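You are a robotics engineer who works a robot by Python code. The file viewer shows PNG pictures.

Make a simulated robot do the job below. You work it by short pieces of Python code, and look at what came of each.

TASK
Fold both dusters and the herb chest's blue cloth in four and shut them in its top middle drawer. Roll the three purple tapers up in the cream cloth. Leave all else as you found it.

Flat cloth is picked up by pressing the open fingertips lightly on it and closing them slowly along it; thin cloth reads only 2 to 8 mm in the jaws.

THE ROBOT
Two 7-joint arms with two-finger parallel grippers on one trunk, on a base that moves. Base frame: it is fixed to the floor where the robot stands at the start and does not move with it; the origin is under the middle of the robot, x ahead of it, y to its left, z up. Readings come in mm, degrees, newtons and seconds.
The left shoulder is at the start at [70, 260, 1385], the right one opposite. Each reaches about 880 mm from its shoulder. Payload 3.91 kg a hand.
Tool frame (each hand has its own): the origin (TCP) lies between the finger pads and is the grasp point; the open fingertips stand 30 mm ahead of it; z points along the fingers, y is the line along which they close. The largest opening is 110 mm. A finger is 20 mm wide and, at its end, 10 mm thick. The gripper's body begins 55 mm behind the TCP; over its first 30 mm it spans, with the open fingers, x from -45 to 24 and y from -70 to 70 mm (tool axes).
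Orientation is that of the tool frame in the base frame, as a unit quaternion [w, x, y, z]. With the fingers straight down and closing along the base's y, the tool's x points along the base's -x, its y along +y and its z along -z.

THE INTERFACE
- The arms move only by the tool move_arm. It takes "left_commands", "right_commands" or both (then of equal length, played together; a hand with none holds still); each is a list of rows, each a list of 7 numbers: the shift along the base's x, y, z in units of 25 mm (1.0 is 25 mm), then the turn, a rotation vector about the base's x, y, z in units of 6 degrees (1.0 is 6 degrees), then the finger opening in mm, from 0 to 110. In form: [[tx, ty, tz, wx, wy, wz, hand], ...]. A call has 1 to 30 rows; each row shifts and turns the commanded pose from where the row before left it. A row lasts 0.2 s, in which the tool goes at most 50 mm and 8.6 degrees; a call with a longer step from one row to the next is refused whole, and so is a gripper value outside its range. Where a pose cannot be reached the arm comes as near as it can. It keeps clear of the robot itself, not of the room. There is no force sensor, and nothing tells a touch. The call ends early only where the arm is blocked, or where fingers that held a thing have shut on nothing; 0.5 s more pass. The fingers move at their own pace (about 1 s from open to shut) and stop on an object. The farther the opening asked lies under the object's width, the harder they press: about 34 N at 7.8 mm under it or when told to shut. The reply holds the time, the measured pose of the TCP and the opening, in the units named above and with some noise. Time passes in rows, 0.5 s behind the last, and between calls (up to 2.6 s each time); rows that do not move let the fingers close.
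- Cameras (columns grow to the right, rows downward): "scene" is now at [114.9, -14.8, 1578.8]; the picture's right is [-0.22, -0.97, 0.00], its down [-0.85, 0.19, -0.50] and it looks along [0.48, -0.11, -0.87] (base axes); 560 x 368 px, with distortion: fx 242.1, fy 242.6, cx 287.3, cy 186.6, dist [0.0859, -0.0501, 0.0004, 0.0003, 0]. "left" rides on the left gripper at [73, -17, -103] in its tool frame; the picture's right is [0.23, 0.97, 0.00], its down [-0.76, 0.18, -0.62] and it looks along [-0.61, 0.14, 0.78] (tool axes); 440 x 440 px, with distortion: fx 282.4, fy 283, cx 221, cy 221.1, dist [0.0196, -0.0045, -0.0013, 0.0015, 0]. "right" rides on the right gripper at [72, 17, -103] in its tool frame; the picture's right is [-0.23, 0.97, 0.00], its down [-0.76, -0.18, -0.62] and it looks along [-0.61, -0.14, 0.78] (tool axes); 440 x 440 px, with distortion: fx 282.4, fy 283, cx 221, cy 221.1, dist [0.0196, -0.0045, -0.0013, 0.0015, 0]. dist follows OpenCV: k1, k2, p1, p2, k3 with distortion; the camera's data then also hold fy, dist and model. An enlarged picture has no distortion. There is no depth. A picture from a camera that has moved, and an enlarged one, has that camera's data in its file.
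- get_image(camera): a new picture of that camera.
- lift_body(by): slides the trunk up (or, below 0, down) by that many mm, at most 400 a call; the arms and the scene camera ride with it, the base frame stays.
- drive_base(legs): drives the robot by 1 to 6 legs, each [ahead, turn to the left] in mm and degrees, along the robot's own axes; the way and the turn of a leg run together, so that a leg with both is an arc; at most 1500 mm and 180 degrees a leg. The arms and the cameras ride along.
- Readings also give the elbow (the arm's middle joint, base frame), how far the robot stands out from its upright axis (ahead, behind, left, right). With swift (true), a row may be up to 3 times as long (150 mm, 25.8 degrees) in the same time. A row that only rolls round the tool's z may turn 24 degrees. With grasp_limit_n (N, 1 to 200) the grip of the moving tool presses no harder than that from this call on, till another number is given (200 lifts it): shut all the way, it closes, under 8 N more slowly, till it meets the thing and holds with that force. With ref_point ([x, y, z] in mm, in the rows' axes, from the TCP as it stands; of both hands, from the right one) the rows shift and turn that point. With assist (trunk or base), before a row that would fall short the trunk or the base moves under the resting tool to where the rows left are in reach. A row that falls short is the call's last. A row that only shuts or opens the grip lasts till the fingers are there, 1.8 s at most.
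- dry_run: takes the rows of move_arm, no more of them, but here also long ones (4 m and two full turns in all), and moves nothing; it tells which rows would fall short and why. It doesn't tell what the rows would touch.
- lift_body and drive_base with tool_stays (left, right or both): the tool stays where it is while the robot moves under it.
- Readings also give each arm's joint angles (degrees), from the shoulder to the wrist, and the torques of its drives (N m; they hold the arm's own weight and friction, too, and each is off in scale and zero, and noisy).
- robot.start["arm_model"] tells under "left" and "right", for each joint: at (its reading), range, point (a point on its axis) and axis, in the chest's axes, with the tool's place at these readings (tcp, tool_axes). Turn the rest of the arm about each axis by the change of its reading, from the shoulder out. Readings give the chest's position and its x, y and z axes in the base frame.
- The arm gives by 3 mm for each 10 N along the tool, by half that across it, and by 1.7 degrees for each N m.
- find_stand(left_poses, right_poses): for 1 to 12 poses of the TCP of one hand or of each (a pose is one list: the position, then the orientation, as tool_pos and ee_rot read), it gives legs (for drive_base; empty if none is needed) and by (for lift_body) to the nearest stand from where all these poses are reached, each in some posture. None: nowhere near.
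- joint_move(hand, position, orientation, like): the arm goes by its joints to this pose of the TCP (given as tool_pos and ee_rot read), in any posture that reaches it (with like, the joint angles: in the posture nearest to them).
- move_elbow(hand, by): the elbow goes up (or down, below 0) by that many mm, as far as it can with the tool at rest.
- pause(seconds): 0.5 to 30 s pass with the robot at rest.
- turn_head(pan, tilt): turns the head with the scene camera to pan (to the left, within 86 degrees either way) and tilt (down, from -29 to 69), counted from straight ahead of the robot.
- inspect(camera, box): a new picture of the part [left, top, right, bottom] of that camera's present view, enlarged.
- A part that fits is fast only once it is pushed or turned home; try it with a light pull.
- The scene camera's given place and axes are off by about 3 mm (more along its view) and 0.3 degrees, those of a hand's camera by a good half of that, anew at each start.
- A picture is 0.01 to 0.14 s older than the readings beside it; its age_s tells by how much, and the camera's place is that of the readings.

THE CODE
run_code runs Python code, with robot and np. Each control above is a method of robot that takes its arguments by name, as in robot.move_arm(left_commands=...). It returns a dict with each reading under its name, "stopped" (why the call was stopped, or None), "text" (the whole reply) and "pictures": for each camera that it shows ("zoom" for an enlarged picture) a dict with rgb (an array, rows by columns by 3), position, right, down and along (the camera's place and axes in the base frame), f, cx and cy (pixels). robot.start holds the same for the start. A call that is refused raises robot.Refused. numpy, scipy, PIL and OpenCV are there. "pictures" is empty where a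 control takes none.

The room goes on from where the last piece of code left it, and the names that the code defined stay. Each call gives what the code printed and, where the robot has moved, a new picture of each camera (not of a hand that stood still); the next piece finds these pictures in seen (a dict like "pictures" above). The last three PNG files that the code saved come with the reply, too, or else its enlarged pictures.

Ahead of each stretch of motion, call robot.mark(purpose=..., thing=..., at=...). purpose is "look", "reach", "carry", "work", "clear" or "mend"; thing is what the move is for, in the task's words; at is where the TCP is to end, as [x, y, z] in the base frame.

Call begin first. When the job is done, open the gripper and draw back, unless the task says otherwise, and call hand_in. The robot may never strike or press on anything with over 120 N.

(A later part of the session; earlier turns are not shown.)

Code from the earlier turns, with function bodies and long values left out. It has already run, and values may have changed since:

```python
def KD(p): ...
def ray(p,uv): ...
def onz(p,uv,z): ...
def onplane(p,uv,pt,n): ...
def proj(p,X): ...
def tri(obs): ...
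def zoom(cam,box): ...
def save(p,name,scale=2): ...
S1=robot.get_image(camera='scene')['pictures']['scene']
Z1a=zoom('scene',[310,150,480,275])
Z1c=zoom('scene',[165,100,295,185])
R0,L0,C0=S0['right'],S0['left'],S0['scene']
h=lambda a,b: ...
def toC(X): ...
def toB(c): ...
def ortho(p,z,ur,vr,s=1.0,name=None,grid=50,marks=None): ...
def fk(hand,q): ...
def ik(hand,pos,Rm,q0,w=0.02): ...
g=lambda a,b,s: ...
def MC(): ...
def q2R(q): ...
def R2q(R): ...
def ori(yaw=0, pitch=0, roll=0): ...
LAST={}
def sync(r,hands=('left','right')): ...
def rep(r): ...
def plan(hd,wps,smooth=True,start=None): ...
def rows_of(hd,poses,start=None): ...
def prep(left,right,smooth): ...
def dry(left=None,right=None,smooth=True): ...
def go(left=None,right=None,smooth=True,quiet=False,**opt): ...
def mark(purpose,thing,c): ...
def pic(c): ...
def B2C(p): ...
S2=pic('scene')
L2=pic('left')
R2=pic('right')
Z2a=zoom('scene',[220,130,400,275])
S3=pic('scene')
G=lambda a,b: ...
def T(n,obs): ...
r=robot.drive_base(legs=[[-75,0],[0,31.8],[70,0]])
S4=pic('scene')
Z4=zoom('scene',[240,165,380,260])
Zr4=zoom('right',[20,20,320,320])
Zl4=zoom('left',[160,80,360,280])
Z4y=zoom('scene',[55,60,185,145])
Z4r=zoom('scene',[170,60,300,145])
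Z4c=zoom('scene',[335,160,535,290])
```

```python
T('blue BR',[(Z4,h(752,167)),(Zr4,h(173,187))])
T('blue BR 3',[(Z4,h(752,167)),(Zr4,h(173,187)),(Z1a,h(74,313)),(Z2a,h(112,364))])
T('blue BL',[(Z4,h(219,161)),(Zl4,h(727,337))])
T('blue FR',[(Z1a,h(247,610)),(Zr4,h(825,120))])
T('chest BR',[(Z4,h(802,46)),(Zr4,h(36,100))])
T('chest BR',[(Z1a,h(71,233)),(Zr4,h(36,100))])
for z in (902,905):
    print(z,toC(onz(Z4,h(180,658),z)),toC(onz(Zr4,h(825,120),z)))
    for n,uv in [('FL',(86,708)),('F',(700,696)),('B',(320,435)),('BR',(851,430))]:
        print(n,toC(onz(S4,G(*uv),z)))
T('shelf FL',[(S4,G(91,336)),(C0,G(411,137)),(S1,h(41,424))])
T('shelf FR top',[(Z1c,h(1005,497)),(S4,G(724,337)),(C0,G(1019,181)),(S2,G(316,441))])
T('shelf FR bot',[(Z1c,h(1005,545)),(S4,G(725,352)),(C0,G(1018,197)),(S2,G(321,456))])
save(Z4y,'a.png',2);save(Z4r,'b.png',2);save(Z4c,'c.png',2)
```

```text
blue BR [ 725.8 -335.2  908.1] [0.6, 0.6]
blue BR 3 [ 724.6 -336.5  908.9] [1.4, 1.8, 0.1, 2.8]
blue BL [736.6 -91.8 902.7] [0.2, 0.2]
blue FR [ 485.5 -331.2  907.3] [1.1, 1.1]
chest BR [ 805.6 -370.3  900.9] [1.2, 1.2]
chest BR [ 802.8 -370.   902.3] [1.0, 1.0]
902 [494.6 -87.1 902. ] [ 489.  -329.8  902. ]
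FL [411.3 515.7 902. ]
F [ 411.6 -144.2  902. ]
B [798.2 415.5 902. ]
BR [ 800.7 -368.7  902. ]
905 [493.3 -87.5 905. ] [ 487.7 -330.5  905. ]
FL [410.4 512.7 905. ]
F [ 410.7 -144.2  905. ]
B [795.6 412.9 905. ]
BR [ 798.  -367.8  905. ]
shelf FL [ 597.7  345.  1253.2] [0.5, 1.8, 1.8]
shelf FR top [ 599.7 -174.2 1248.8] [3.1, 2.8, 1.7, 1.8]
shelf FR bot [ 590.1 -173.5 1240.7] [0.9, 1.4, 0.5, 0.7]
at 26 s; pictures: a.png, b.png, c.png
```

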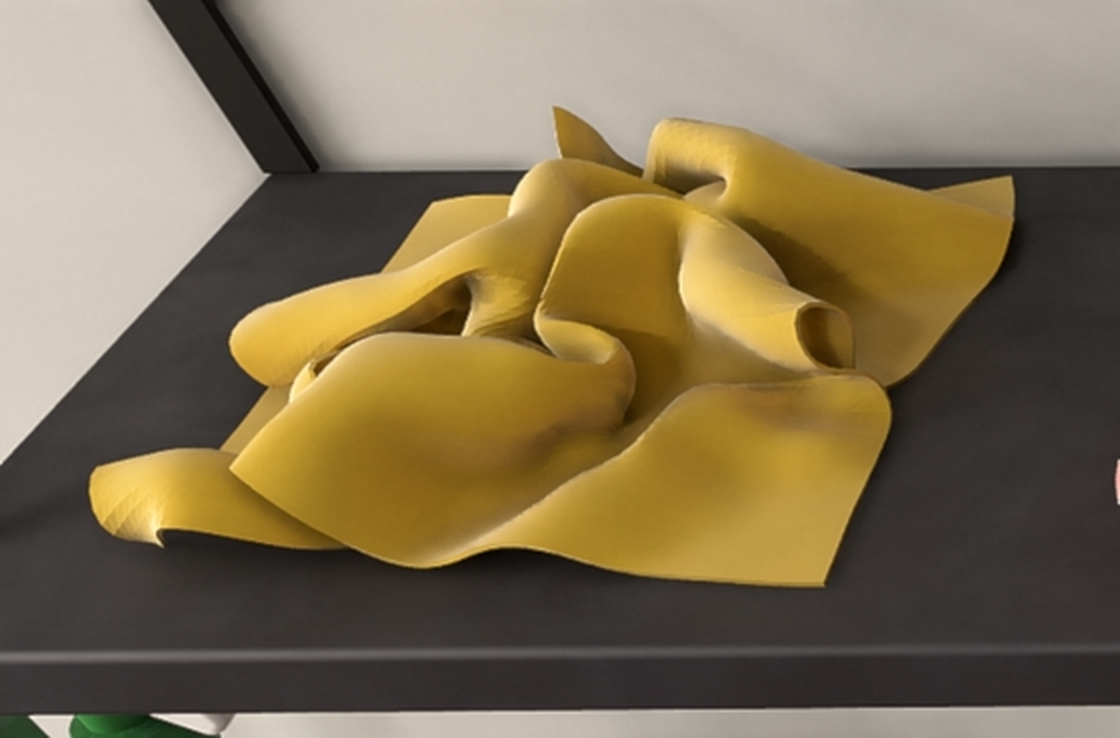

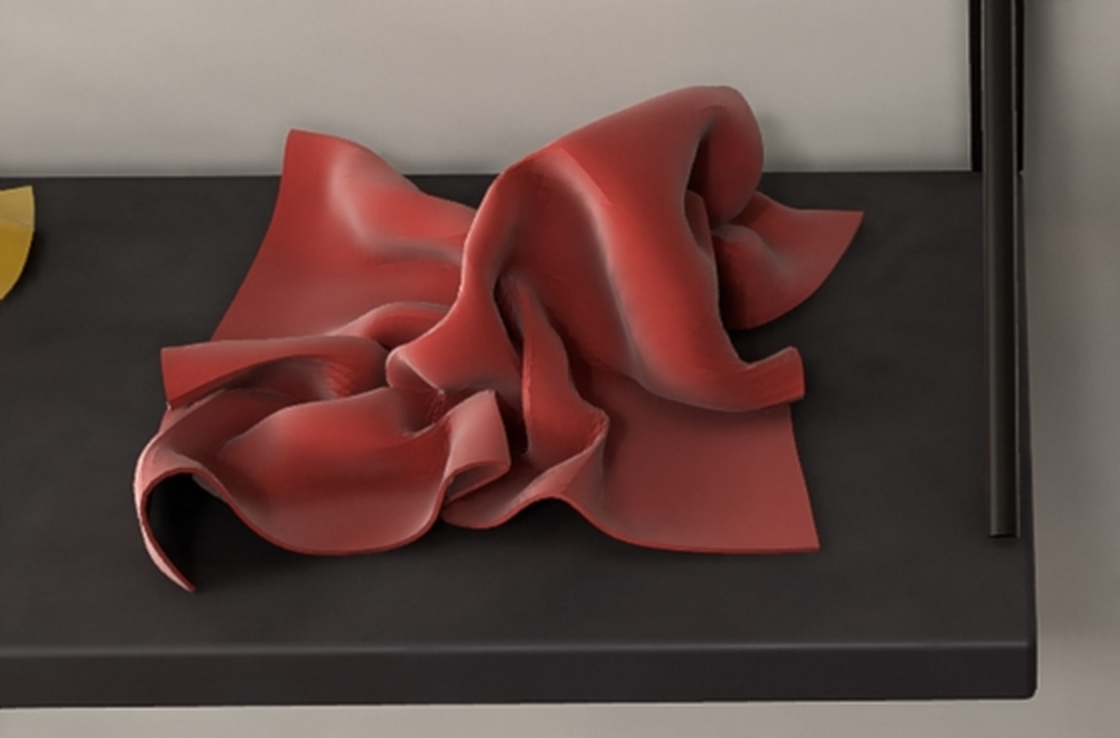

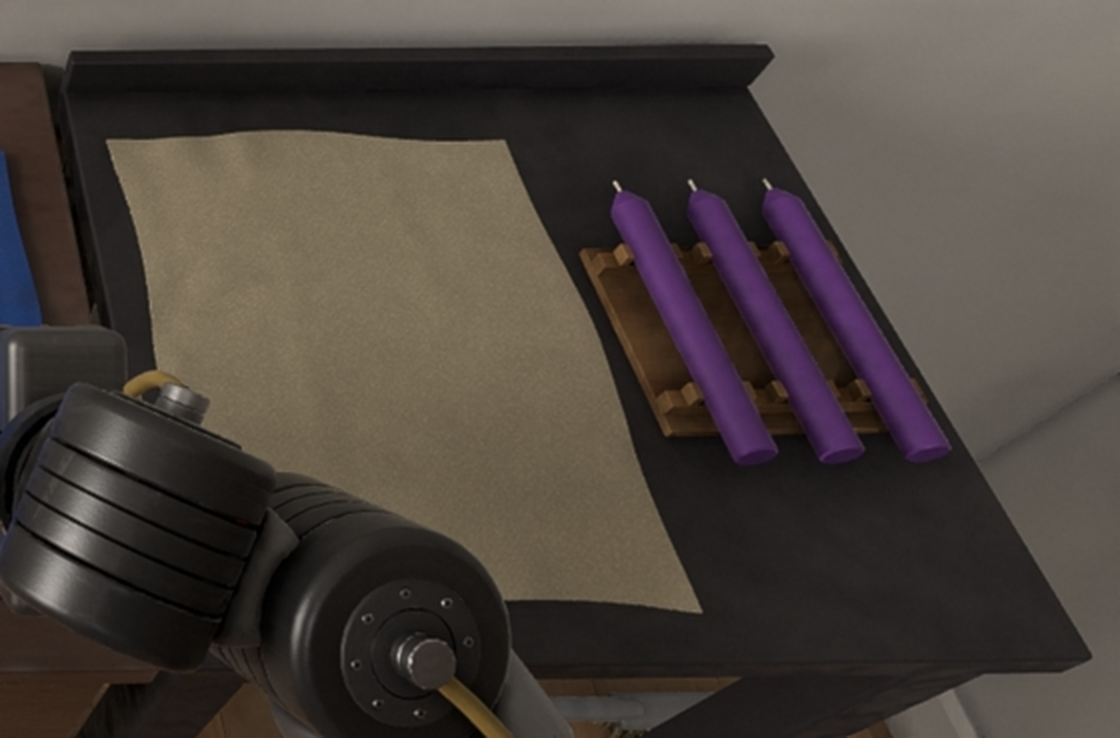

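```python
def chestT():
    return np.array(LAST['chest position']),np.array(LAST['chest axes']).T
def arm_pts(hd,q):
    c,A=chestT();p,R,pts=fk(hd,np.array(q));return toC(pts@A.T+c)
pts=arm_pts('left',LAST['left_joint angles']);print(pts)
pr=arm_pts('right',LAST['right_joint angles'])
ax=np.cross(pr[5]-pr[4],pr[4]-pr[3]);ax/=np.linalg.norm(ax);ax*=np.sign(ax[2])
print([(d,proj(Z4c,toB(pr[4]+ax*d))*2) for d in (30,45,60,75)])
def sim(hd,poses,dz=0,step=1):
    c,A=chestT();c=c+[0,0,dz];q=np.array(LAST[hd+'_joint angles']);out=[]
    for p,R,g_ in poses[::step]:
        q,e=ik(hd,A.T@(toB(p)-c),A.T@MC()@R,q)
        pts=toC(fk(hd,q)[2]@A.T+c);out.append((q,e,pts))
        print(p,'q',q,'e%.0f'%e,'elb',pts[3],'j5',pts[4],'j6',pts[5])
    return out
wl=[([620,-95,965],ori(-90,22),46,5),([709,-112,948],ori(-90,0),40,6)]
wr=[([620,-312,965],ori(90,22),46,5),([704,-316,948],ori(90,0),40,6)]
sim('left',plan('left',wl));print();sim('left',plan('left',wl),dz=-60);
dry(wl,wr)
```

```text
[[ 140.3   25.5 1385.4]
 [ 141.2   97.9 1385.4]
 [ 165.3  139.9 1282.7]
 [ 243.8  216.8 1039.7]
 [ 361.5   34.7 1128. ]
 [ 380.1  -35.1 1156. ]
 [ 411.8  -35.7 1111. ]]
[(30, array([394.9, 612.2])), (45, array([428.8, 616.4])), (60, array([465.1, 620.9])), (75, array([503.9, 625.8]))]
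[520.3 -52.2 991.6] q [ 13.2  15.8 -42.1 122.1 -12.6 -97.6 -32.8] e0 elb [ 249.8  179.7 1030.9] j5 [ 388.9   14.2 1120.4] j6 [ 417.9  -50.6 1151.7]
[548.9 -66.3 983.4] q [ 14.6  10.4 -38.2 115.1 -12.  -97.  -38.4] e0 elb [ 261.2  145.6 1028.3] j5 [ 417.8   -4.8 1115.9] j6 [ 454.1  -65.2 1148.1]
[575.4 -78.7 976.1] q [ 16.8   5.8 -34.9 108.  -12.  -96.4 -42.3] e0 elb [ 275.9  116.7 1030.9] j5 [ 446.4  -20.9 1113.4] j6 [ 488.3  -78.  1144.9]
[599.2 -88.5 969.9] q [ 19.3   2.  -32.  101.2 -12.2 -95.9 -45.3] e0 elb [ 291.8   92.8 1036.9] j5 [ 473.6  -33.8 1112.4] j6 [ 520.   -88.1 1142.6]
[620. -95. 965.] q [ 21.8  -1.1 -29.2  94.8 -12.5 -95.6 -47.7] e0 elb [ 307.4   73.5 1044.9] j5 [ 498.7  -43.2 1112.8] j6 [ 548.8  -95.  1141.2]
[638.6 -99.5 961. ] q [ 24.6  -4.4 -25.4  88.1 -12.9 -96.1 -50.7] e0 elb [ 323.8   53.6 1055.4] j5 [ 524.7  -50.7 1114.8] j6 [ 578.8  -99.5 1141.3]
[ 656.1 -103.5  957.2] q [ 28.   -7.  -22.2  81.  -13.1 -96.3 -53. ] e0 elb [ 342.1   37.6 1068.9] j5 [ 550.5  -57.3 1117.2] j6 [ 608.  -103.6 1141. ]
[ 672.2 -107.   953.8] q [ 31.7  -9.1 -19.3  73.4 -13.2 -96.2 -54.9] e0 elb [ 361.4   24.9 1084.8] j5 [ 575.6  -62.7 1120.1] j6 [ 636.  -107.  1140.3]
[ 686.6 -109.7  951. ] q [ 35.8 -10.9 -16.7  65.3 -13.  -95.9 -56.5] e0 elb [ 381.2   14.9 1103.2] j5 [ 599.5  -67.2 1123.5] j6 [ 662.3 -109.7 1139.5]
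[ 699.  -111.4  949. ] q [ 40.1 -12.2 -14.2  56.7 -12.7 -95.2 -58. ] e0 elb [ 401.1    7.1 1123.9] j5 [ 621.9  -70.5 1127.5] j6 [ 686.8 -111.4 1138.7]
[ 709. -112.  948.] q [ 44.8 -13.3 -11.8  47.5 -12.1 -94.1 -59.5] e0 elb [ 420.7    1.2 1147.3] j5 [ 642.3  -72.8 1132.5] j6 [ 709. -112. 1138.]

[520.3 -52.2 991.6] q [  15.4   11.2  -38.8  128.7   -6.6 -108.6  -43.5] e0 elb [265.8 151.  970.7] j5 [ 389.2    2.8 1103.5] j6 [ 417.9  -50.6 1151.7]
[548.9 -66.3 983.4] q [  17.7    7.1  -36.6  121.5   -5.2 -107.6  -47.5] e0 elb [280.9 124.8 973.3] j5 [ 418.9  -15.2 1100.4] j6 [ 454.1  -65.2 1148.1]
[575.4 -78.7 976.1] q [  20.     3.4  -34.3  114.4   -4.5 -106.7  -50.8] e0 elb [295.9 101.1 978.7] j5 [ 447.5  -31.  1098.7] j6 [ 488.3  -77.9 1144.9]
[599.2 -88.5 969.9] q [  22.5    0.2  -32.   107.5   -4.1 -105.9  -53.6] e0 elb [310.7  80.4 986.1] j5 [ 474.4  -43.8 1098.3] j6 [ 520.   -88.1 1142.6]
[620. -95. 965.] q [  24.9   -2.6  -29.5  101.3   -3.8 -105.3  -56. ] e0 elb [324.7  63.2 994.8] j5 [ 499.   -53.3 1099. ] j6 [ 548.8  -95.  1141.2]
[638.6 -99.5 961. ] q [  27.5   -5.5  -26.2   94.7   -3.7 -105.6  -59. ] e0 elb [ 339.3   45.3 1005.8] j5 [ 524.6  -61.  1101.4] j6 [ 578.8  -99.5 1141.3]
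[ 656.1 -103.5  957.2] q [  30.5   -8.   -23.2   87.8   -3.7 -105.7  -61.3] e0 elb [ 355.2   30.4 1019.1] j5 [ 550.   -67.7 1104.1] j6 [ 608.  -103.6 1141. ]
[ 672.2 -107.   953.8] q [  33.9  -10.1  -20.4   80.6   -3.6 -105.7  -63.2] e0 elb [ 371.7   18.1 1034.4] j5 [ 574.5  -73.3 1107.1] j6 [ 636.  -107.  1140.3]
[ 686.6 -109.7  951. ] q [  37.5  -11.8  -17.7   73.1   -3.5 -105.4  -64.7] e0 elb [ 388.4    8.2 1051.5] j5 [ 597.9  -77.8 1110.4] j6 [ 662.3 -109.7 1139.5]
[ 699.  -111.4  949. ] q [  41.3  -13.2  -15.1   65.4   -3.4 -105.1  -66.1] e0 elb [ 404.8    0.4 1070.1] j5 [ 619.8  -81.1 1114.2] j6 [ 686.8 -111.4 1138.7]
[ 709. -112.  948.] q [  45.2  -14.3  -12.6   57.5   -3.2 -104.6  -67.3] e0 elb [ 420.8   -5.3 1090.1] j5 [ 639.8  -83.1 1118.5] j6 [ 709. -112. 1138.]
left_commands 11 max step 35.2 mm 3.7 deg
right_commands 11 max step 33.0 mm 3.7 deg
every row is in reach
at 26 s; pictures: scene
```

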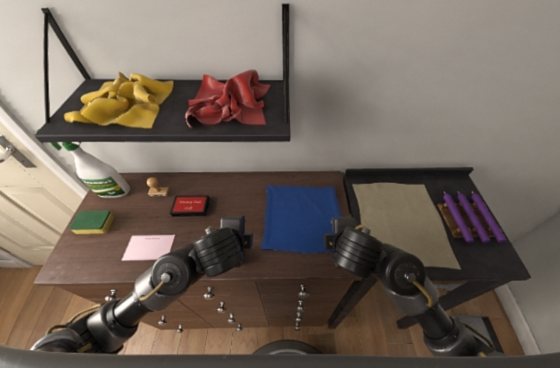

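```python
mark('reach','blue cloth',[709,-112,932])
go(wl,wr)
L5=pic('left');R5=pic('right');S5=pic('scene')
Zl5=zoom('left',[90,20,370,300]);Zr5=zoom('right',[80,20,360,300]);save(Zl5,'a.png',2);save(Zr5,'b.png',2)
```

```text
t 28.5 stopped None base [16.1, -177.6, -20.0] chest z 1385.0
left [ 711.7 -112.4  947.3] err [ 2.7 -0.4 -0.7] rot err 0.3 gap 39.1 elbow [ 423.5    0.3 1147. ]
    q [45.0, -13.4, -12.1, 47.4, -10.9, -94.3, -60.6] tau [20.95, -5.78, -0.37, 7.76, -0.16, -0.11, -0.02]
right [ 706.5 -316.7  946.6] err [ 2.5 -0.7 -1.4] rot err 0.3 gap 39.1 elbow [ 406.4 -376.3 1121. ]
    q [40.7, -7.2, -3.0, 57.5, -21.2, -99.5, -63.0] tau [21.36, -3.32, -0.6, 6.76, -0.15, 0.09, -0.01]
at 29 s; pictures: scene, right, left, a.png, b.png
```

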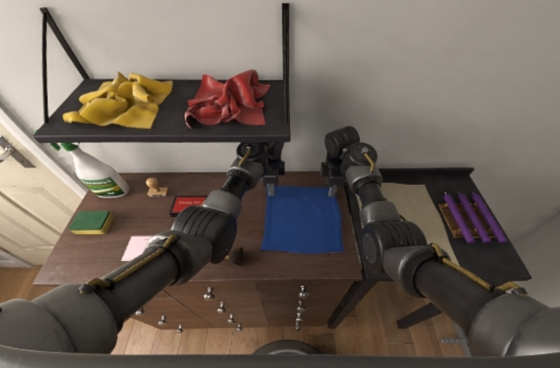

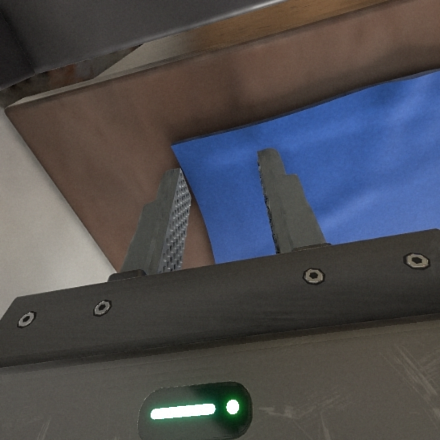

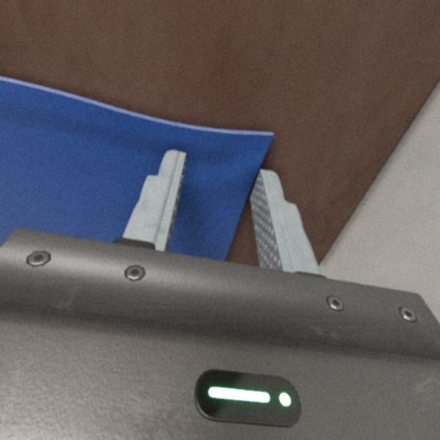

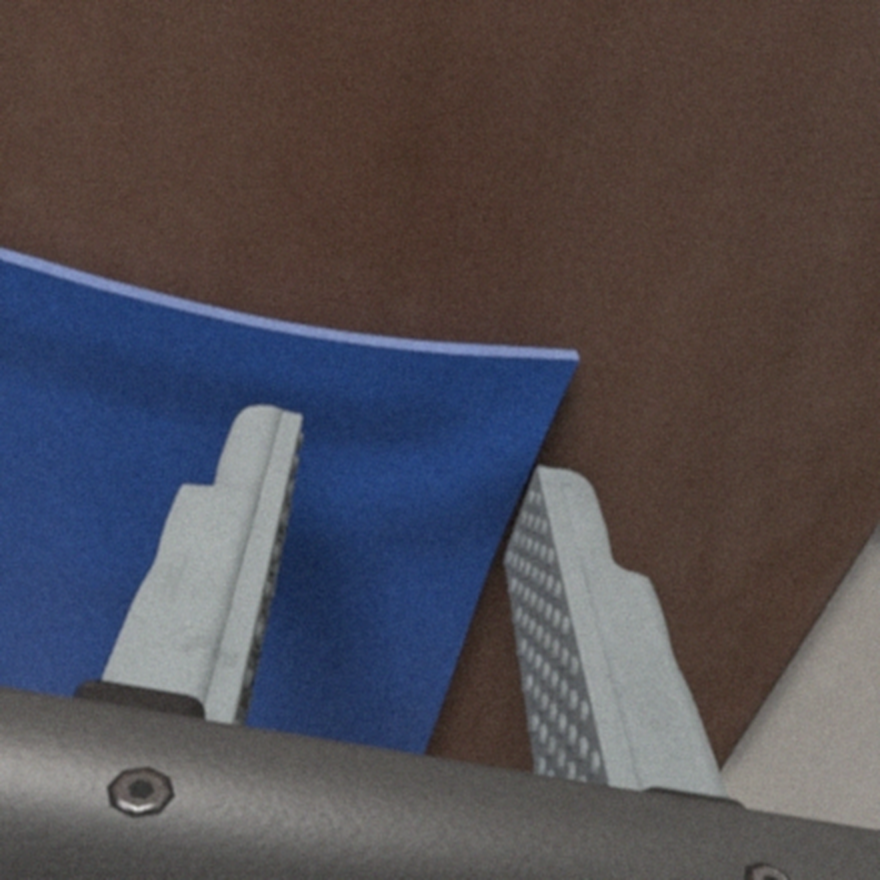

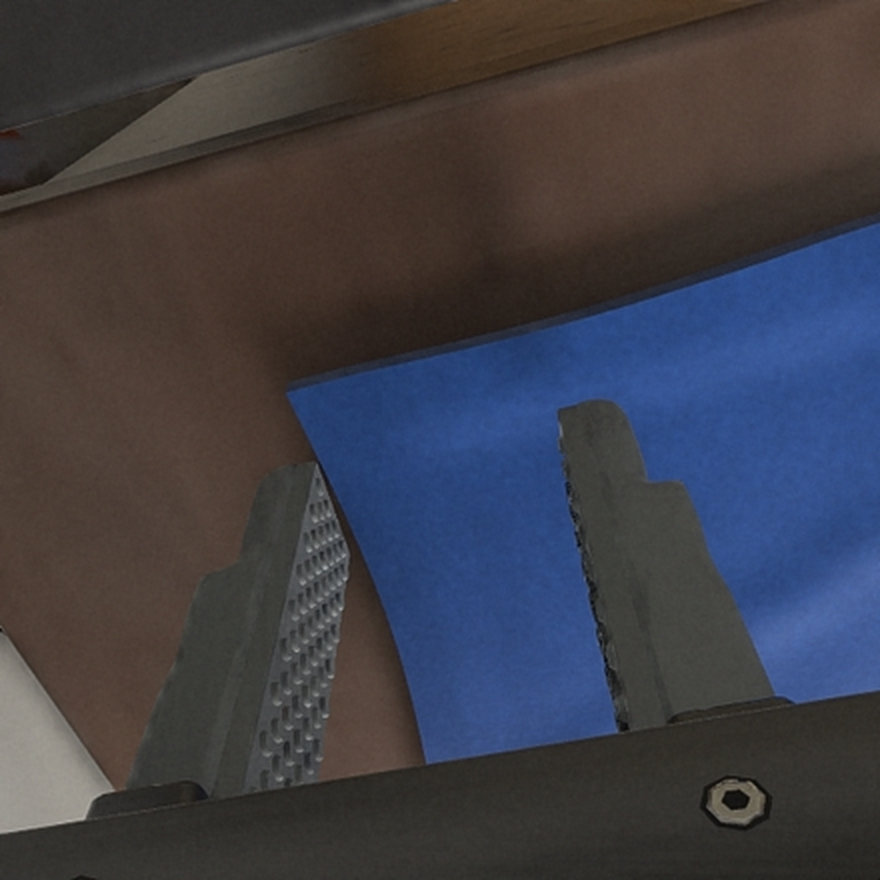

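```python
T('blue BL',[(Zl5,h(578,360)),(Zl4,h(727,337))])
T('blue BL',[(Zl5,h(578,360)),(Z4,h(219,161))])
T('blue BR',[(Zr5,h(287,391)),(Zr4,h(173,187))])
T('blue BR',[(Zr5,h(287,391)),(Z4,h(752,167))])
for z in (903,905):
    print(z,[toC(onz(Zl5,h(*uv),z)) for uv in [(578,360),(510,510),(430,750)]])
    print(z,[toC(onz(Zr5,h(*uv),z)) for uv in [(287,391),(360,570),(424,760)]])
def tool(hd,r=None):
    r=r or LAST; return np.array(r[hd+'_tool_pos']),q2R(r[hd+'_ee_rot'])
for hd,Z in (('left',Zl5),('right',Zr5)):
    p,R=tool(hd);gp=LAST[hd+'_finger_gap']/2
    print(hd,[proj(Z,p+R@np.array([x,y,30]))*2+.5 for y in (-gp,gp) for x in (10,-10)])
```

```text
blue BL [736.1 -91.5 902.8] [0.2, 0.2]
blue BL [736.2 -91.5 903.1] [0.3, 0.3]
blue BR [ 730.1 -334.2  905.4] [0.1, 0.1]
blue BR [ 728.8 -335.6  906.5] [1.2, 1.2]
903 [array([736. , -91.3, 903. ]), array([ 733.3, -122.2,  903. ]), array([ 733.8, -189.2,  903. ])]
903 [array([ 730.7, -333.4,  903. ]), array([ 729. , -294.3,  903. ]), array([ 729.7, -238. ,  903. ])]
905 [array([735.5, -90.6, 905. ]), array([ 732.8, -121.1,  905. ]), array([ 733.3, -187.2,  905. ])]
905 [array([ 730.2, -334.2,  905. ]), array([ 728.5, -295.6,  905. ]), array([ 729.2, -240. ,  905. ])]
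left [array([304.2, 399.8]), array([286.4, 506.5]), array([539.5, 450.5]), array([504.4, 549.6])]
right [array([317. , 456.4]), array([351.9, 554.6]), array([551.2, 406.4]), array([568.9, 512. ])]
at 29 s; pictures: none, as the robot has not moved
```

```python
go([([707,-112,937],None,None,2),([707,-112,932.5],None,None,2)],[([702.5,-315,937],None,None,2),([702.5,-315,933],None,None,2)])
Zl=zoom('left',[120,90,320,290]);Zr=zoom('right',[120,90,320,290]);save(Zl,'a.png',2);save(Zr,'b.png',2)
print(robot.get_image(camera='left')['text'])
```

```text
t 29.7 stopped None base [16.2, -177.6, -20.0] chest z 1385.2
left [ 709.  -112.6  933.6] err [ 2.  -0.6  1.1] rot err 0.3 gap 39.1 elbow [ 422.2    0.9 1146. ]
    q [44.6, -13.2, -12.8, 45.4, -10.7, -91.8, -60.4] tau [19.26, -6.15, -0.08, 6.54, -0.06, -0.03, -0.03]
right [ 704.7 -315.2  933.8] err [ 2.2 -0.2  0.8] rot err 0.2 gap 39.1 elbow [ 405.1 -378.8 1119. ]
    q [40.4, -6.8, -4.0, 55.6, -20.9, -97.0, -62.6] tau [19.54, -2.83, -0.88, 5.34, -0.02, 0.26, 0.03]
taken
at 30 s; pictures: scene, right, left, a.png, b.png
```

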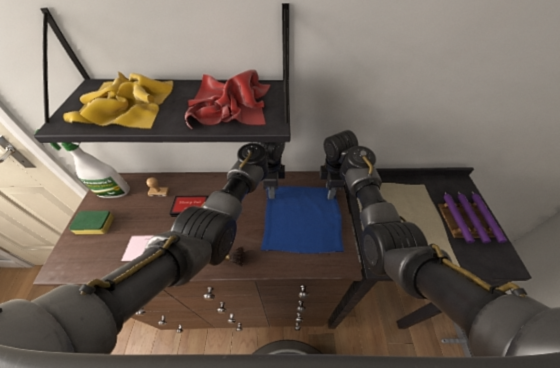

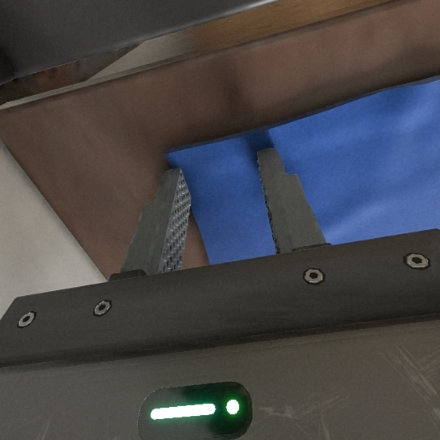

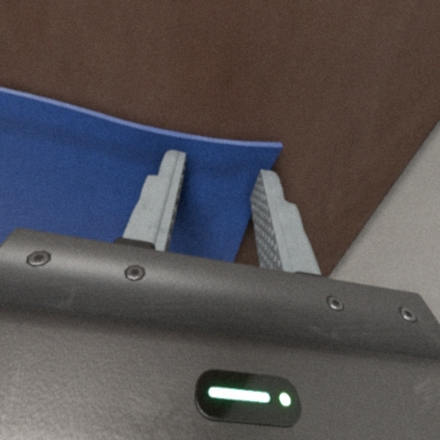

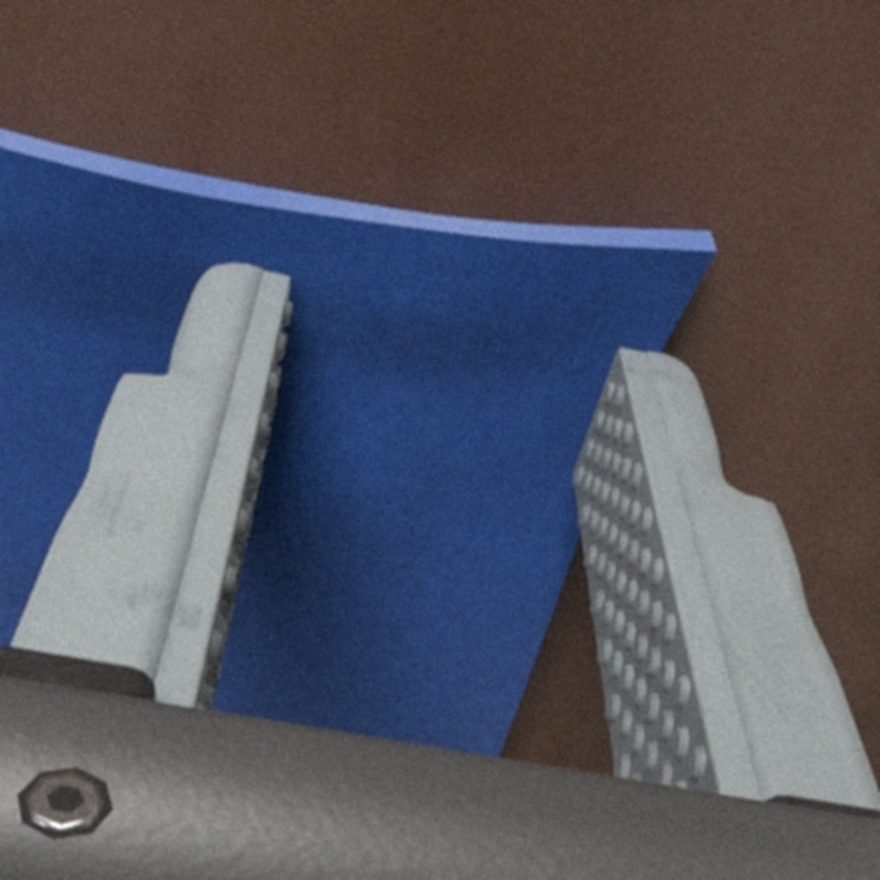

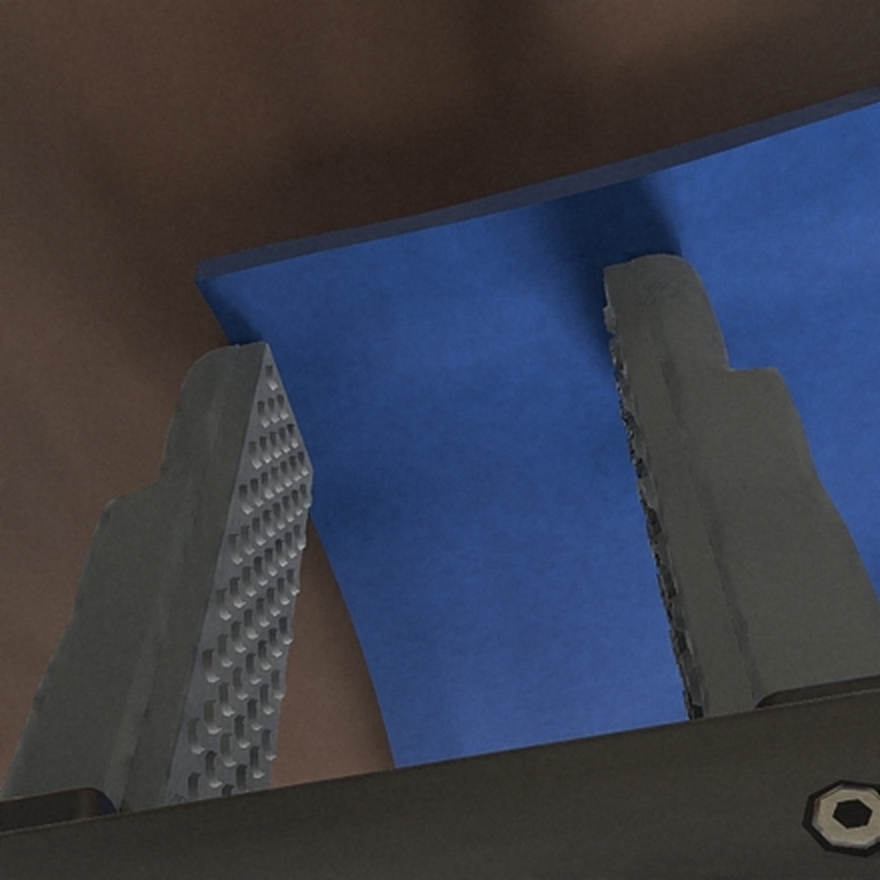

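```python
go([([706.5,-112,930.5],None,None,1)],[([702,-315,931],None,None,1)]);
```

```text
t 30.2 stopped None base [16.1, -177.6, -20.0] chest z 1385.2
left [ 708.8 -112.5  933.3] err [ 2.3 -0.5  2.8] rot err 0.2 gap 39.1 elbow [ 423.1    1.2 1146. ]
    q [44.8, -13.2, -12.8, 45.1, -10.7, -91.5, -60.4] tau [17.91, -5.63, -0.13, 5.17, -0.03, 0.06, -0.03]
right [ 704.  -315.   933.6] err [ 2.  -0.   2.6] rot err 0.1 gap 39.1 elbow [ 404.2 -379.2 1119. ]
    q [40.2, -6.8, -4.1, 55.7, -20.9, -96.9, -62.5] tau [18.25, -2.97, -0.83, 4.72, -0.11, 0.01, 0.02]
at 30 s; pictures: scene
```

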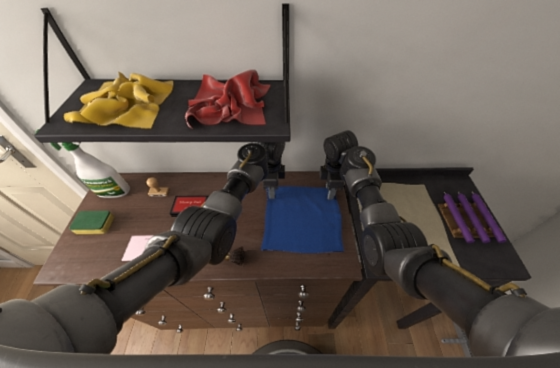

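```python
mark('work','blue cloth',[690,-112,931])
go([([689,-112,930.5],None,4,8),(None,None,0,1),(None,None,0,1)],[([684.5,-315,931],None,4,8),(None,None,0,1),(None,None,0,1)],smooth=False)
Zl=zoom('left',[100,60,340,300]);Zr=zoom('right',[100,60,340,300]);save(Zl,'a.png',2);save(Zr,'b.png',2)
```

```text
t 32.7 stopped None base [16.1, -177.6, -20.0] chest z 1385.1
left [ 691.2 -112.7  933.3] err [ 2.2 -0.7  2.8] rot err 0.5 gap 6.5 elbow [ 403.5    2.9 1125. ]
    q [40.4, -12.9, -13.1, 53.3, -11.6, -95.1, -59.7] tau [15.86, -5.48, -0.4, 5.43, -0.09, -0.18, -0.03]
right [ 686.6 -314.9  933.4] err [2.1 0.1 2.4] rot err 0.3 gap 5.9 elbow [ 388.4 -376.2 1103. ]
    q [36.8, -7.2, -3.1, 61.9, -22.1, -99.9, -62.4] tau [16.58, -2.63, -0.63, 4.9, -0.07, 0.03, 0.01]
at 33 s; pictures: scene, right, left, a.png, b.png
```

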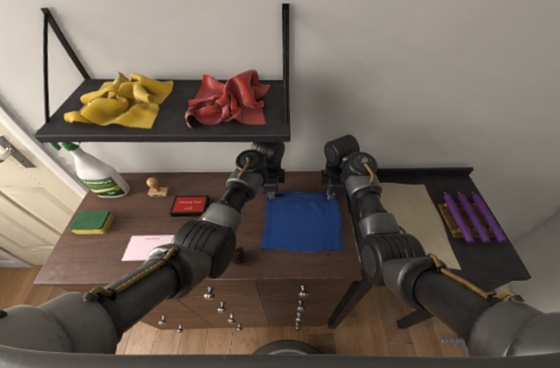

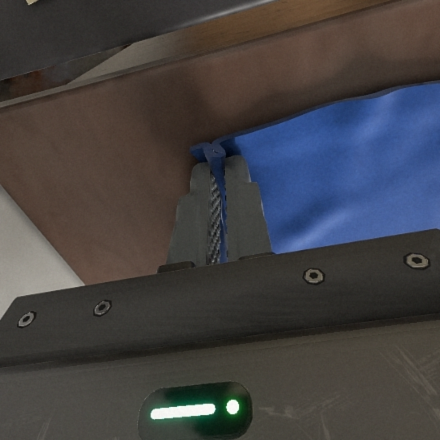

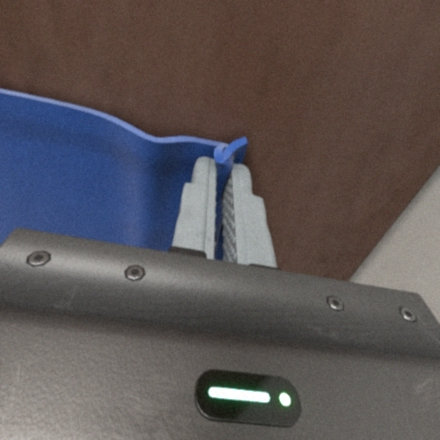

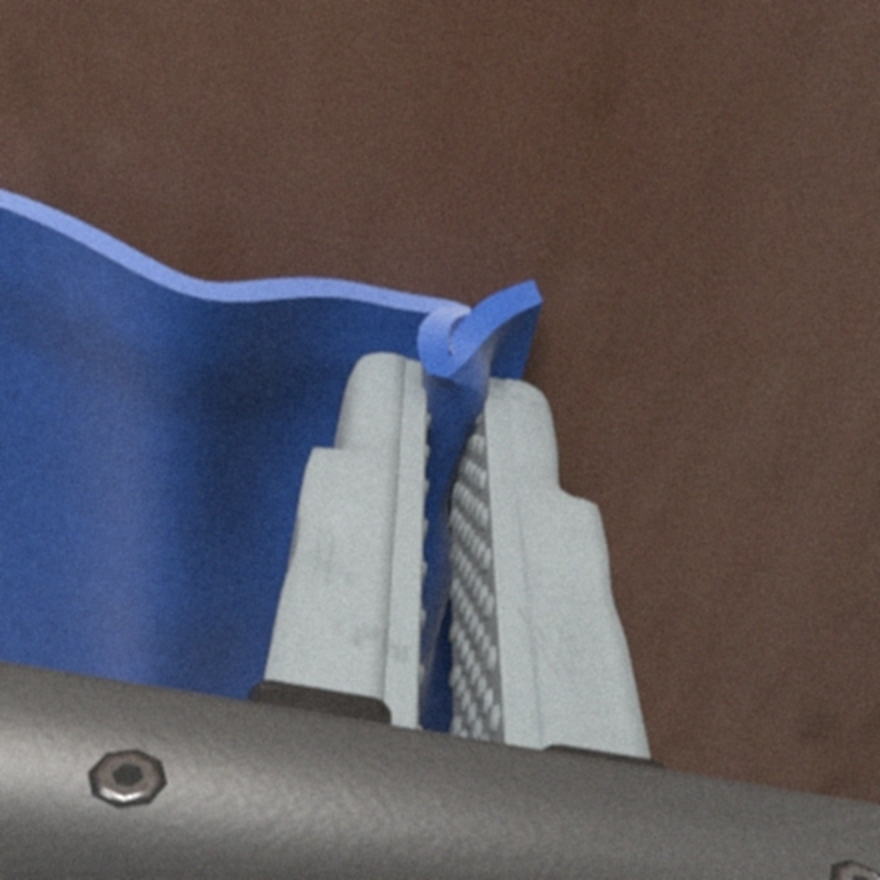

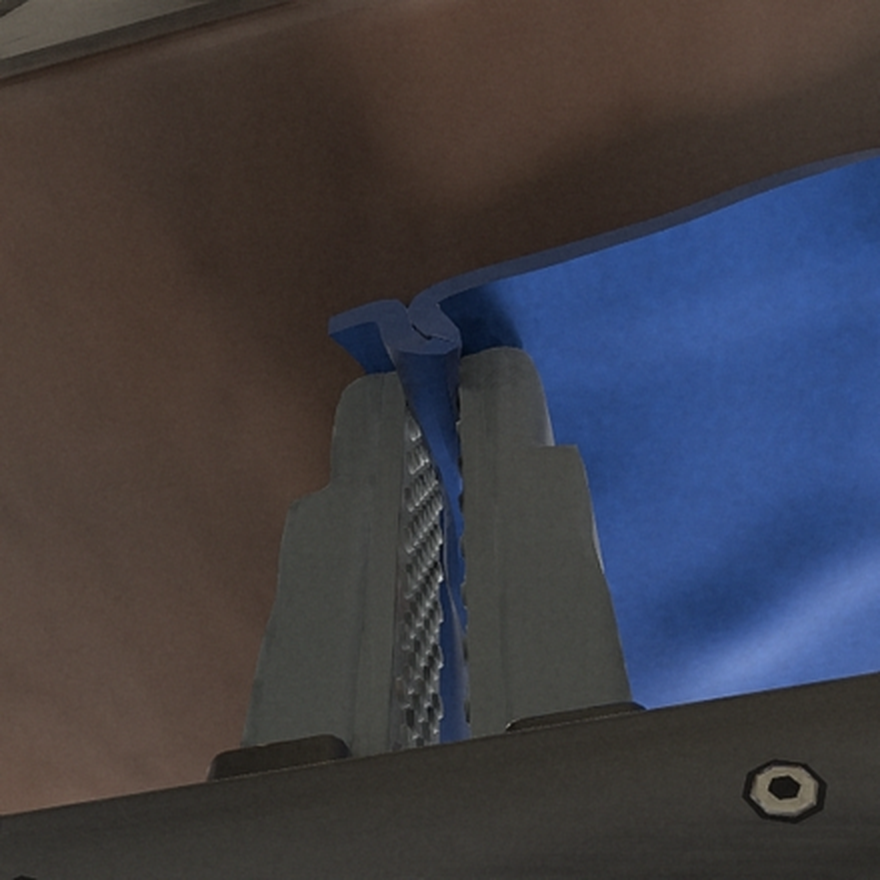

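```python
def tipw(t,R,g_,n): return (np.array(t,float)-30*R[:,2],R,g_,n)
ZT=901.5
def arc(yaw,v0,v1,du):
    pts=[(680,925,6,2),(662,952,16,2),(632,970,26,2),(595,972,34,2),(558,955,38,2),(532,930,40,2),(520,918,40,2)]
    return [tipw([u+du,v0+(v1-v0)*(i+1)/7,z],ori(yaw,p),None,n) for i,(u,z,p,n) in enumerate(pts)]
wl=arc(-90,-112,-108,0);wr=arc(90,-315,-311,-4)
sim('left',plan('left',wl),step=2)
r=dry(wl,wr)
if 'every row' in r['text']:
    mark('work','blue cloth',wl[-1][0])
    go(wl,wr)
    Zl=zoom('left',[20,20,400,400]);Zr=zoom('right',[40,20,420,400]);save(Zl,'a.png',2);save(Zr,'b.png',2)
    Zs=zoom('scene',[240,175,380,290]);save(Zs,'c.png',2)
```

```text
[ 684.1 -111.7  942.5] q [ 37.3 -12.2 -14.8  60.6 -11.8 -97.  -58.5] e0 elb [ 388.9    7.5 1111. ] j5 [ 609.1  -71.6 1119.4] j6 [ 674.1 -111.7 1132.2]
[ 666.8 -111.1  968.5] q [ 31.3  -9.7 -19.6  76.6 -12.2 -99.3 -55.5] e0 elb [ 359.8   21.4 1083.5] j5 [ 571.   -67.9 1130.7] j6 [ 630.5 -111.2 1155. ]
[ 637.5 -110.6  991.4] q [ 25.7  -4.4 -27.9  92.5 -12.1 -99.1 -49.2] e0 elb [ 330.1   52.2 1058.3] j5 [ 519.7  -60.6 1136.6] j6 [ 569.4 -110.6 1168.8]
[ 598.8 -110.   996.9] q [ 23.1   4.5 -40.4 104.4 -11.6 -96.7 -37.3] e0 elb [ 313.2  105.5 1046.2] j5 [ 467.8  -48.8 1130.4] j6 [ 503.8 -110.  1161.5]
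[ 557.9 -109.4  990.4] q [ 25.7  13.7 -55.8 111.9 -12.2 -95.4 -20.3] e0 elb [ 321.7  160.3 1056.3] j5 [ 428.8  -37.1 1122.5] j6 [ 446.2 -109.5 1144.1]
[ 524.2 -108.9  965.2] q [ 32.3  19.4 -72.9 113.8 -13.6 -93.8  -1.9] e0 elb [ 347.7  193.6 1080.4] j5 [ 405.9  -31.6 1107.2] j6 [ 404.7 -108.9 1112.8]
[ 505.2 -108.3  945.6] q [ 36.9  20.7 -83.6 113.5 -14.4 -93.1   8.9] e0 elb [ 366.1  200.5 1096. ] j5 [ 394.9  -31.8 1095.6] j6 [ 383.1 -108.3 1091.1]
left_commands 14 max step 21.8 mm 5.0 deg
right_commands 14 max step 21.8 mm 5.0 deg
every row is in reach
t 36.0 stopped None base [16.1, -177.6, -20.0] chest z 1385.0
left [ 503.3 -108.   940. ] err [ 2.6  0.  -1. ] rot err 0.1 gap 4.7 elbow [ 370.5  201.  1098. ]
    q [37.7, 20.8, -85.6, 113.2, -13.5, -92.9, 9.9] tau [12.51, -0.51, 5.45, 5.55, 0.73, -0.3, -0.05]
right [ 498.7 -310.4  939.6] err [ 2.   0.6 -1.4] rot err 0.5 gap 4.7 elbow [ 332.3 -607.5 1117. ]
    q [35.1, 33.4, -78.1, 120.2, -31.6, -85.6, 20.9] tau [12.94, 2.39, 5.07, 4.64, 0.75, -0.34, -0.04]
at 36 s; pictures: scene, right, left, a.png, b.png, c.png
```

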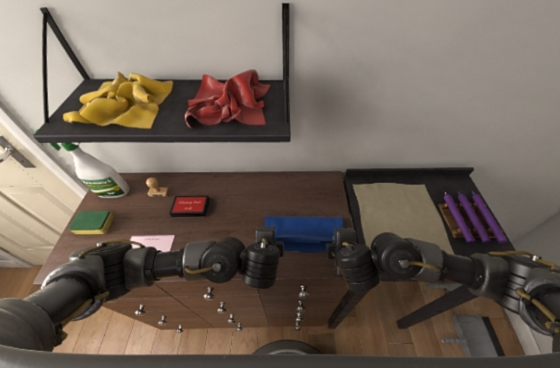

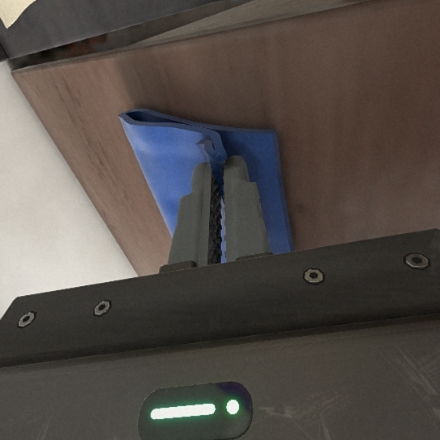

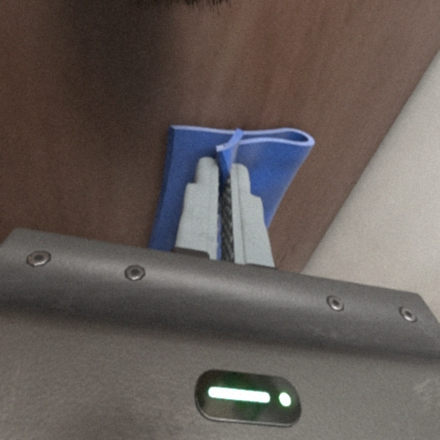

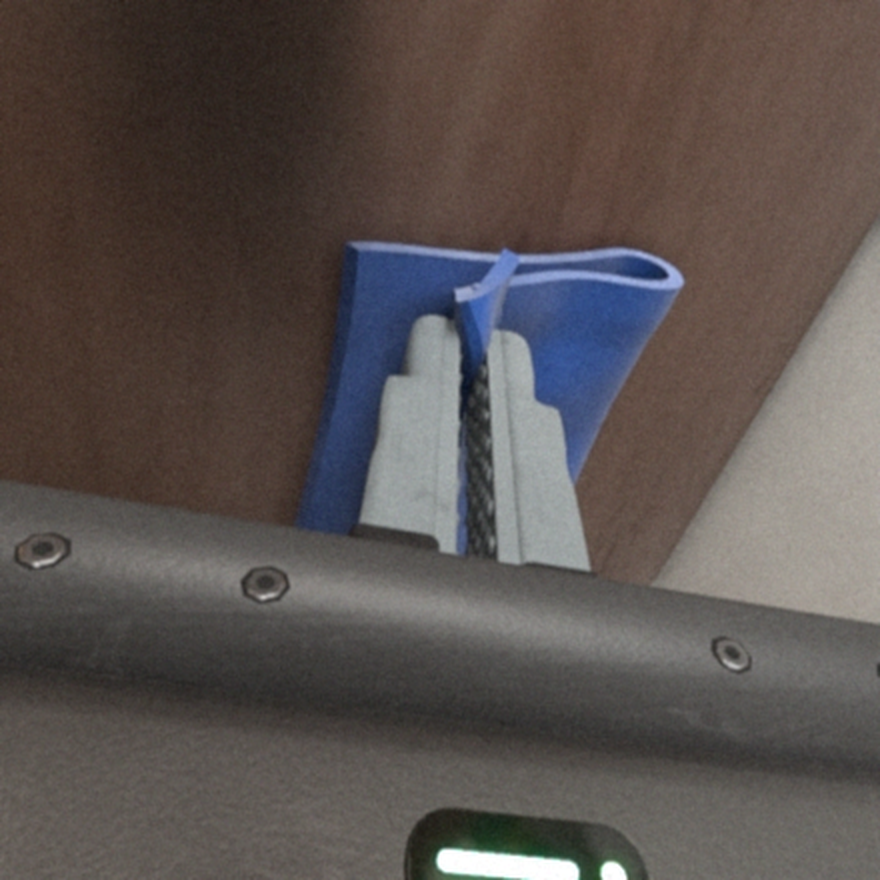

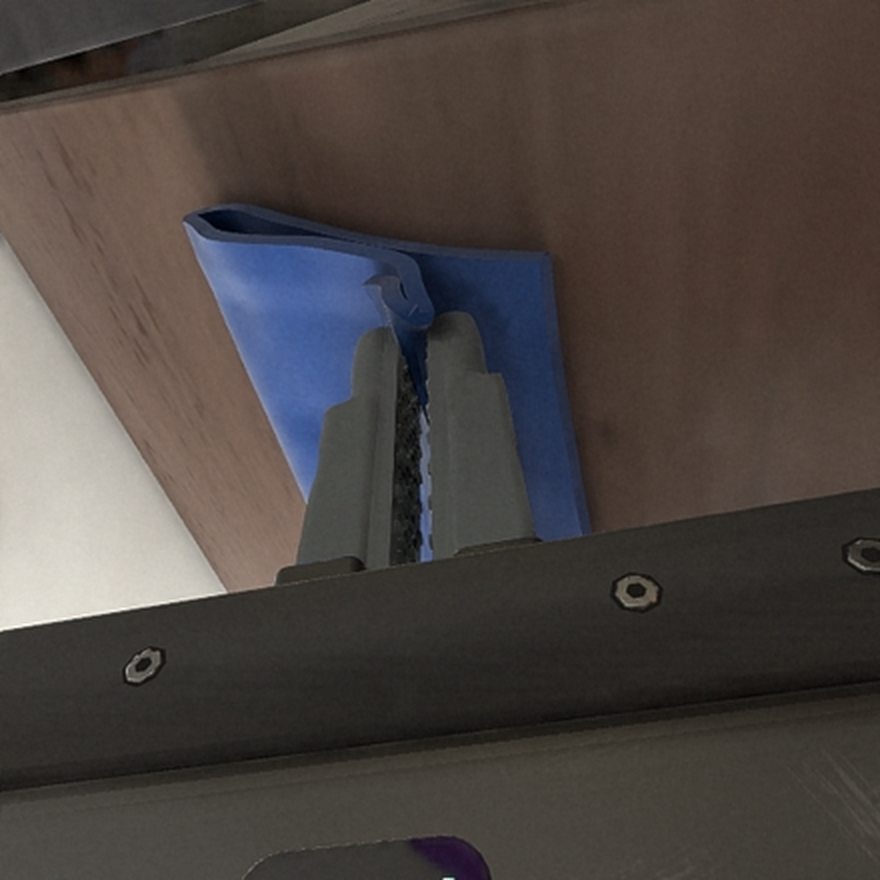

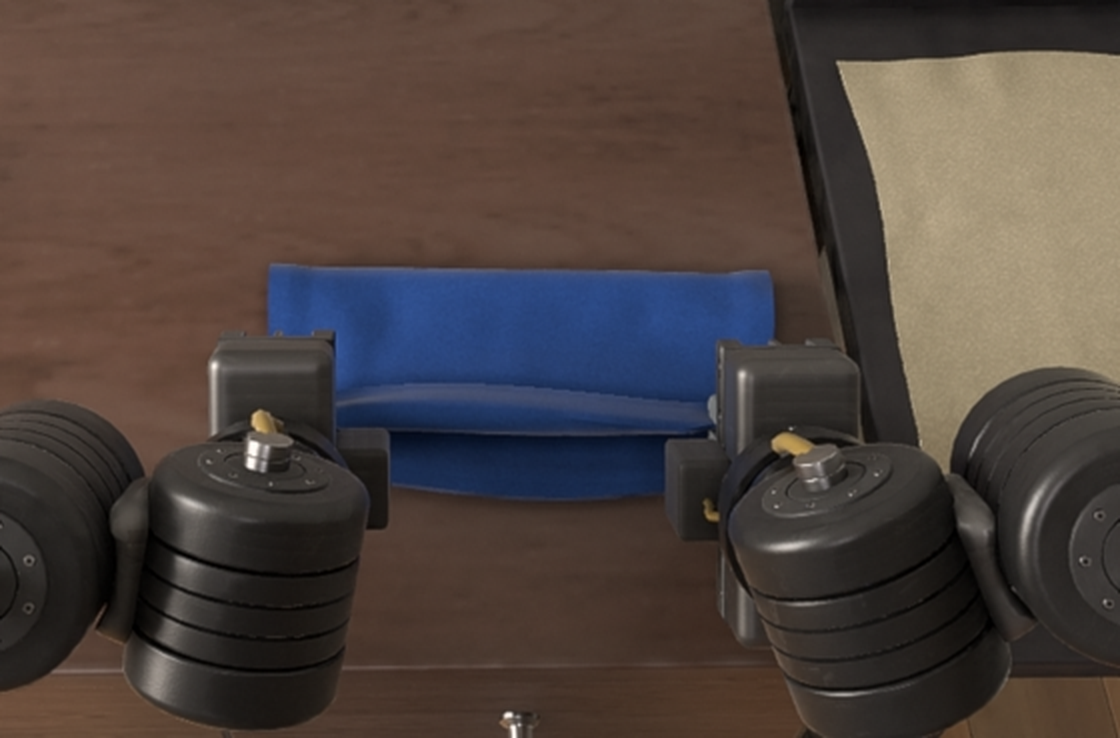

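```python
print('FL',toC(onz(Zl,h(354,249),903.5)),'fold',toC(onz(Zl,h(683,281),909)))
print('FR',toC(onz(Zr,h(544,258),903.5)),'fold',toC(onz(Zr,h(184,219),909)))
print([toC(onz(Zs,h(*uv),z)) for uv,z in [((270,265),911),((772,272),911),((530,502),903.5),((530,435),915)]])
```

```text
FL [498.5 -87.3 903.5] fold [ 621.9 -103.7  909. ]
FR [ 490.7 -330.8  903.5] fold [ 609.4 -336.4  909. ]
[array([606.5, -94.7, 911. ]), array([ 599.8, -344.3,  911. ]), array([ 484.6, -218. ,  903.5]), array([ 512. , -218.9,  915. ])]
at 36 s; pictures: none, as the robot has not moved
```

```python
def rel(hd,yaw,u,v):
    return [(None,None,22,2),tipw([u-18,v,921],ori(yaw,40),24,2),tipw([u-42,v,945],ori(yaw,40),30,2)]
mark('clear','blue cloth',[460,-108,970])
go(rel('left',-90,520,-108),rel('right',90,516,-311))
Zl=zoom('left',[20,20,400,400]);Zr=zoom('right',[40,20,420,400]);save(Zl,'a.png',2);save(Zr,'b.png',2)
Zs=zoom('scene',[240,175,380,290]);save(Zs,'c.png',2)
```

```text
t 38.4 stopped None base [16.1, -177.6, -20.0] chest z 1385.1
left [ 460.7 -107.8  967. ] err [ 2.   0.2 -1. ] rot err 0.1 gap 30.1 elbow [ 365.4  200.3 1094. ]
    q [37.1, 20.7, -88.4, 121.8, -11.6, -101.8, 10.4] tau [12.13, -2.16, 4.58, 5.75, 0.48, -0.2, -0.01]
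right [ 456.  -312.1  967.4] err [ 1.3 -1.1 -0.6] rot err 0.3 gap 29.8 elbow [ 302.  -614.9 1102. ]
    q [29.1, 34.6, -74.9, 129.8, -27.1, -93.9, 13.8] tau [11.31, 2.57, 4.02, 5.14, 0.52, -0.05, -0.04]
at 39 s; pictures: scene, right, left, a.png, b.png, c.png
```

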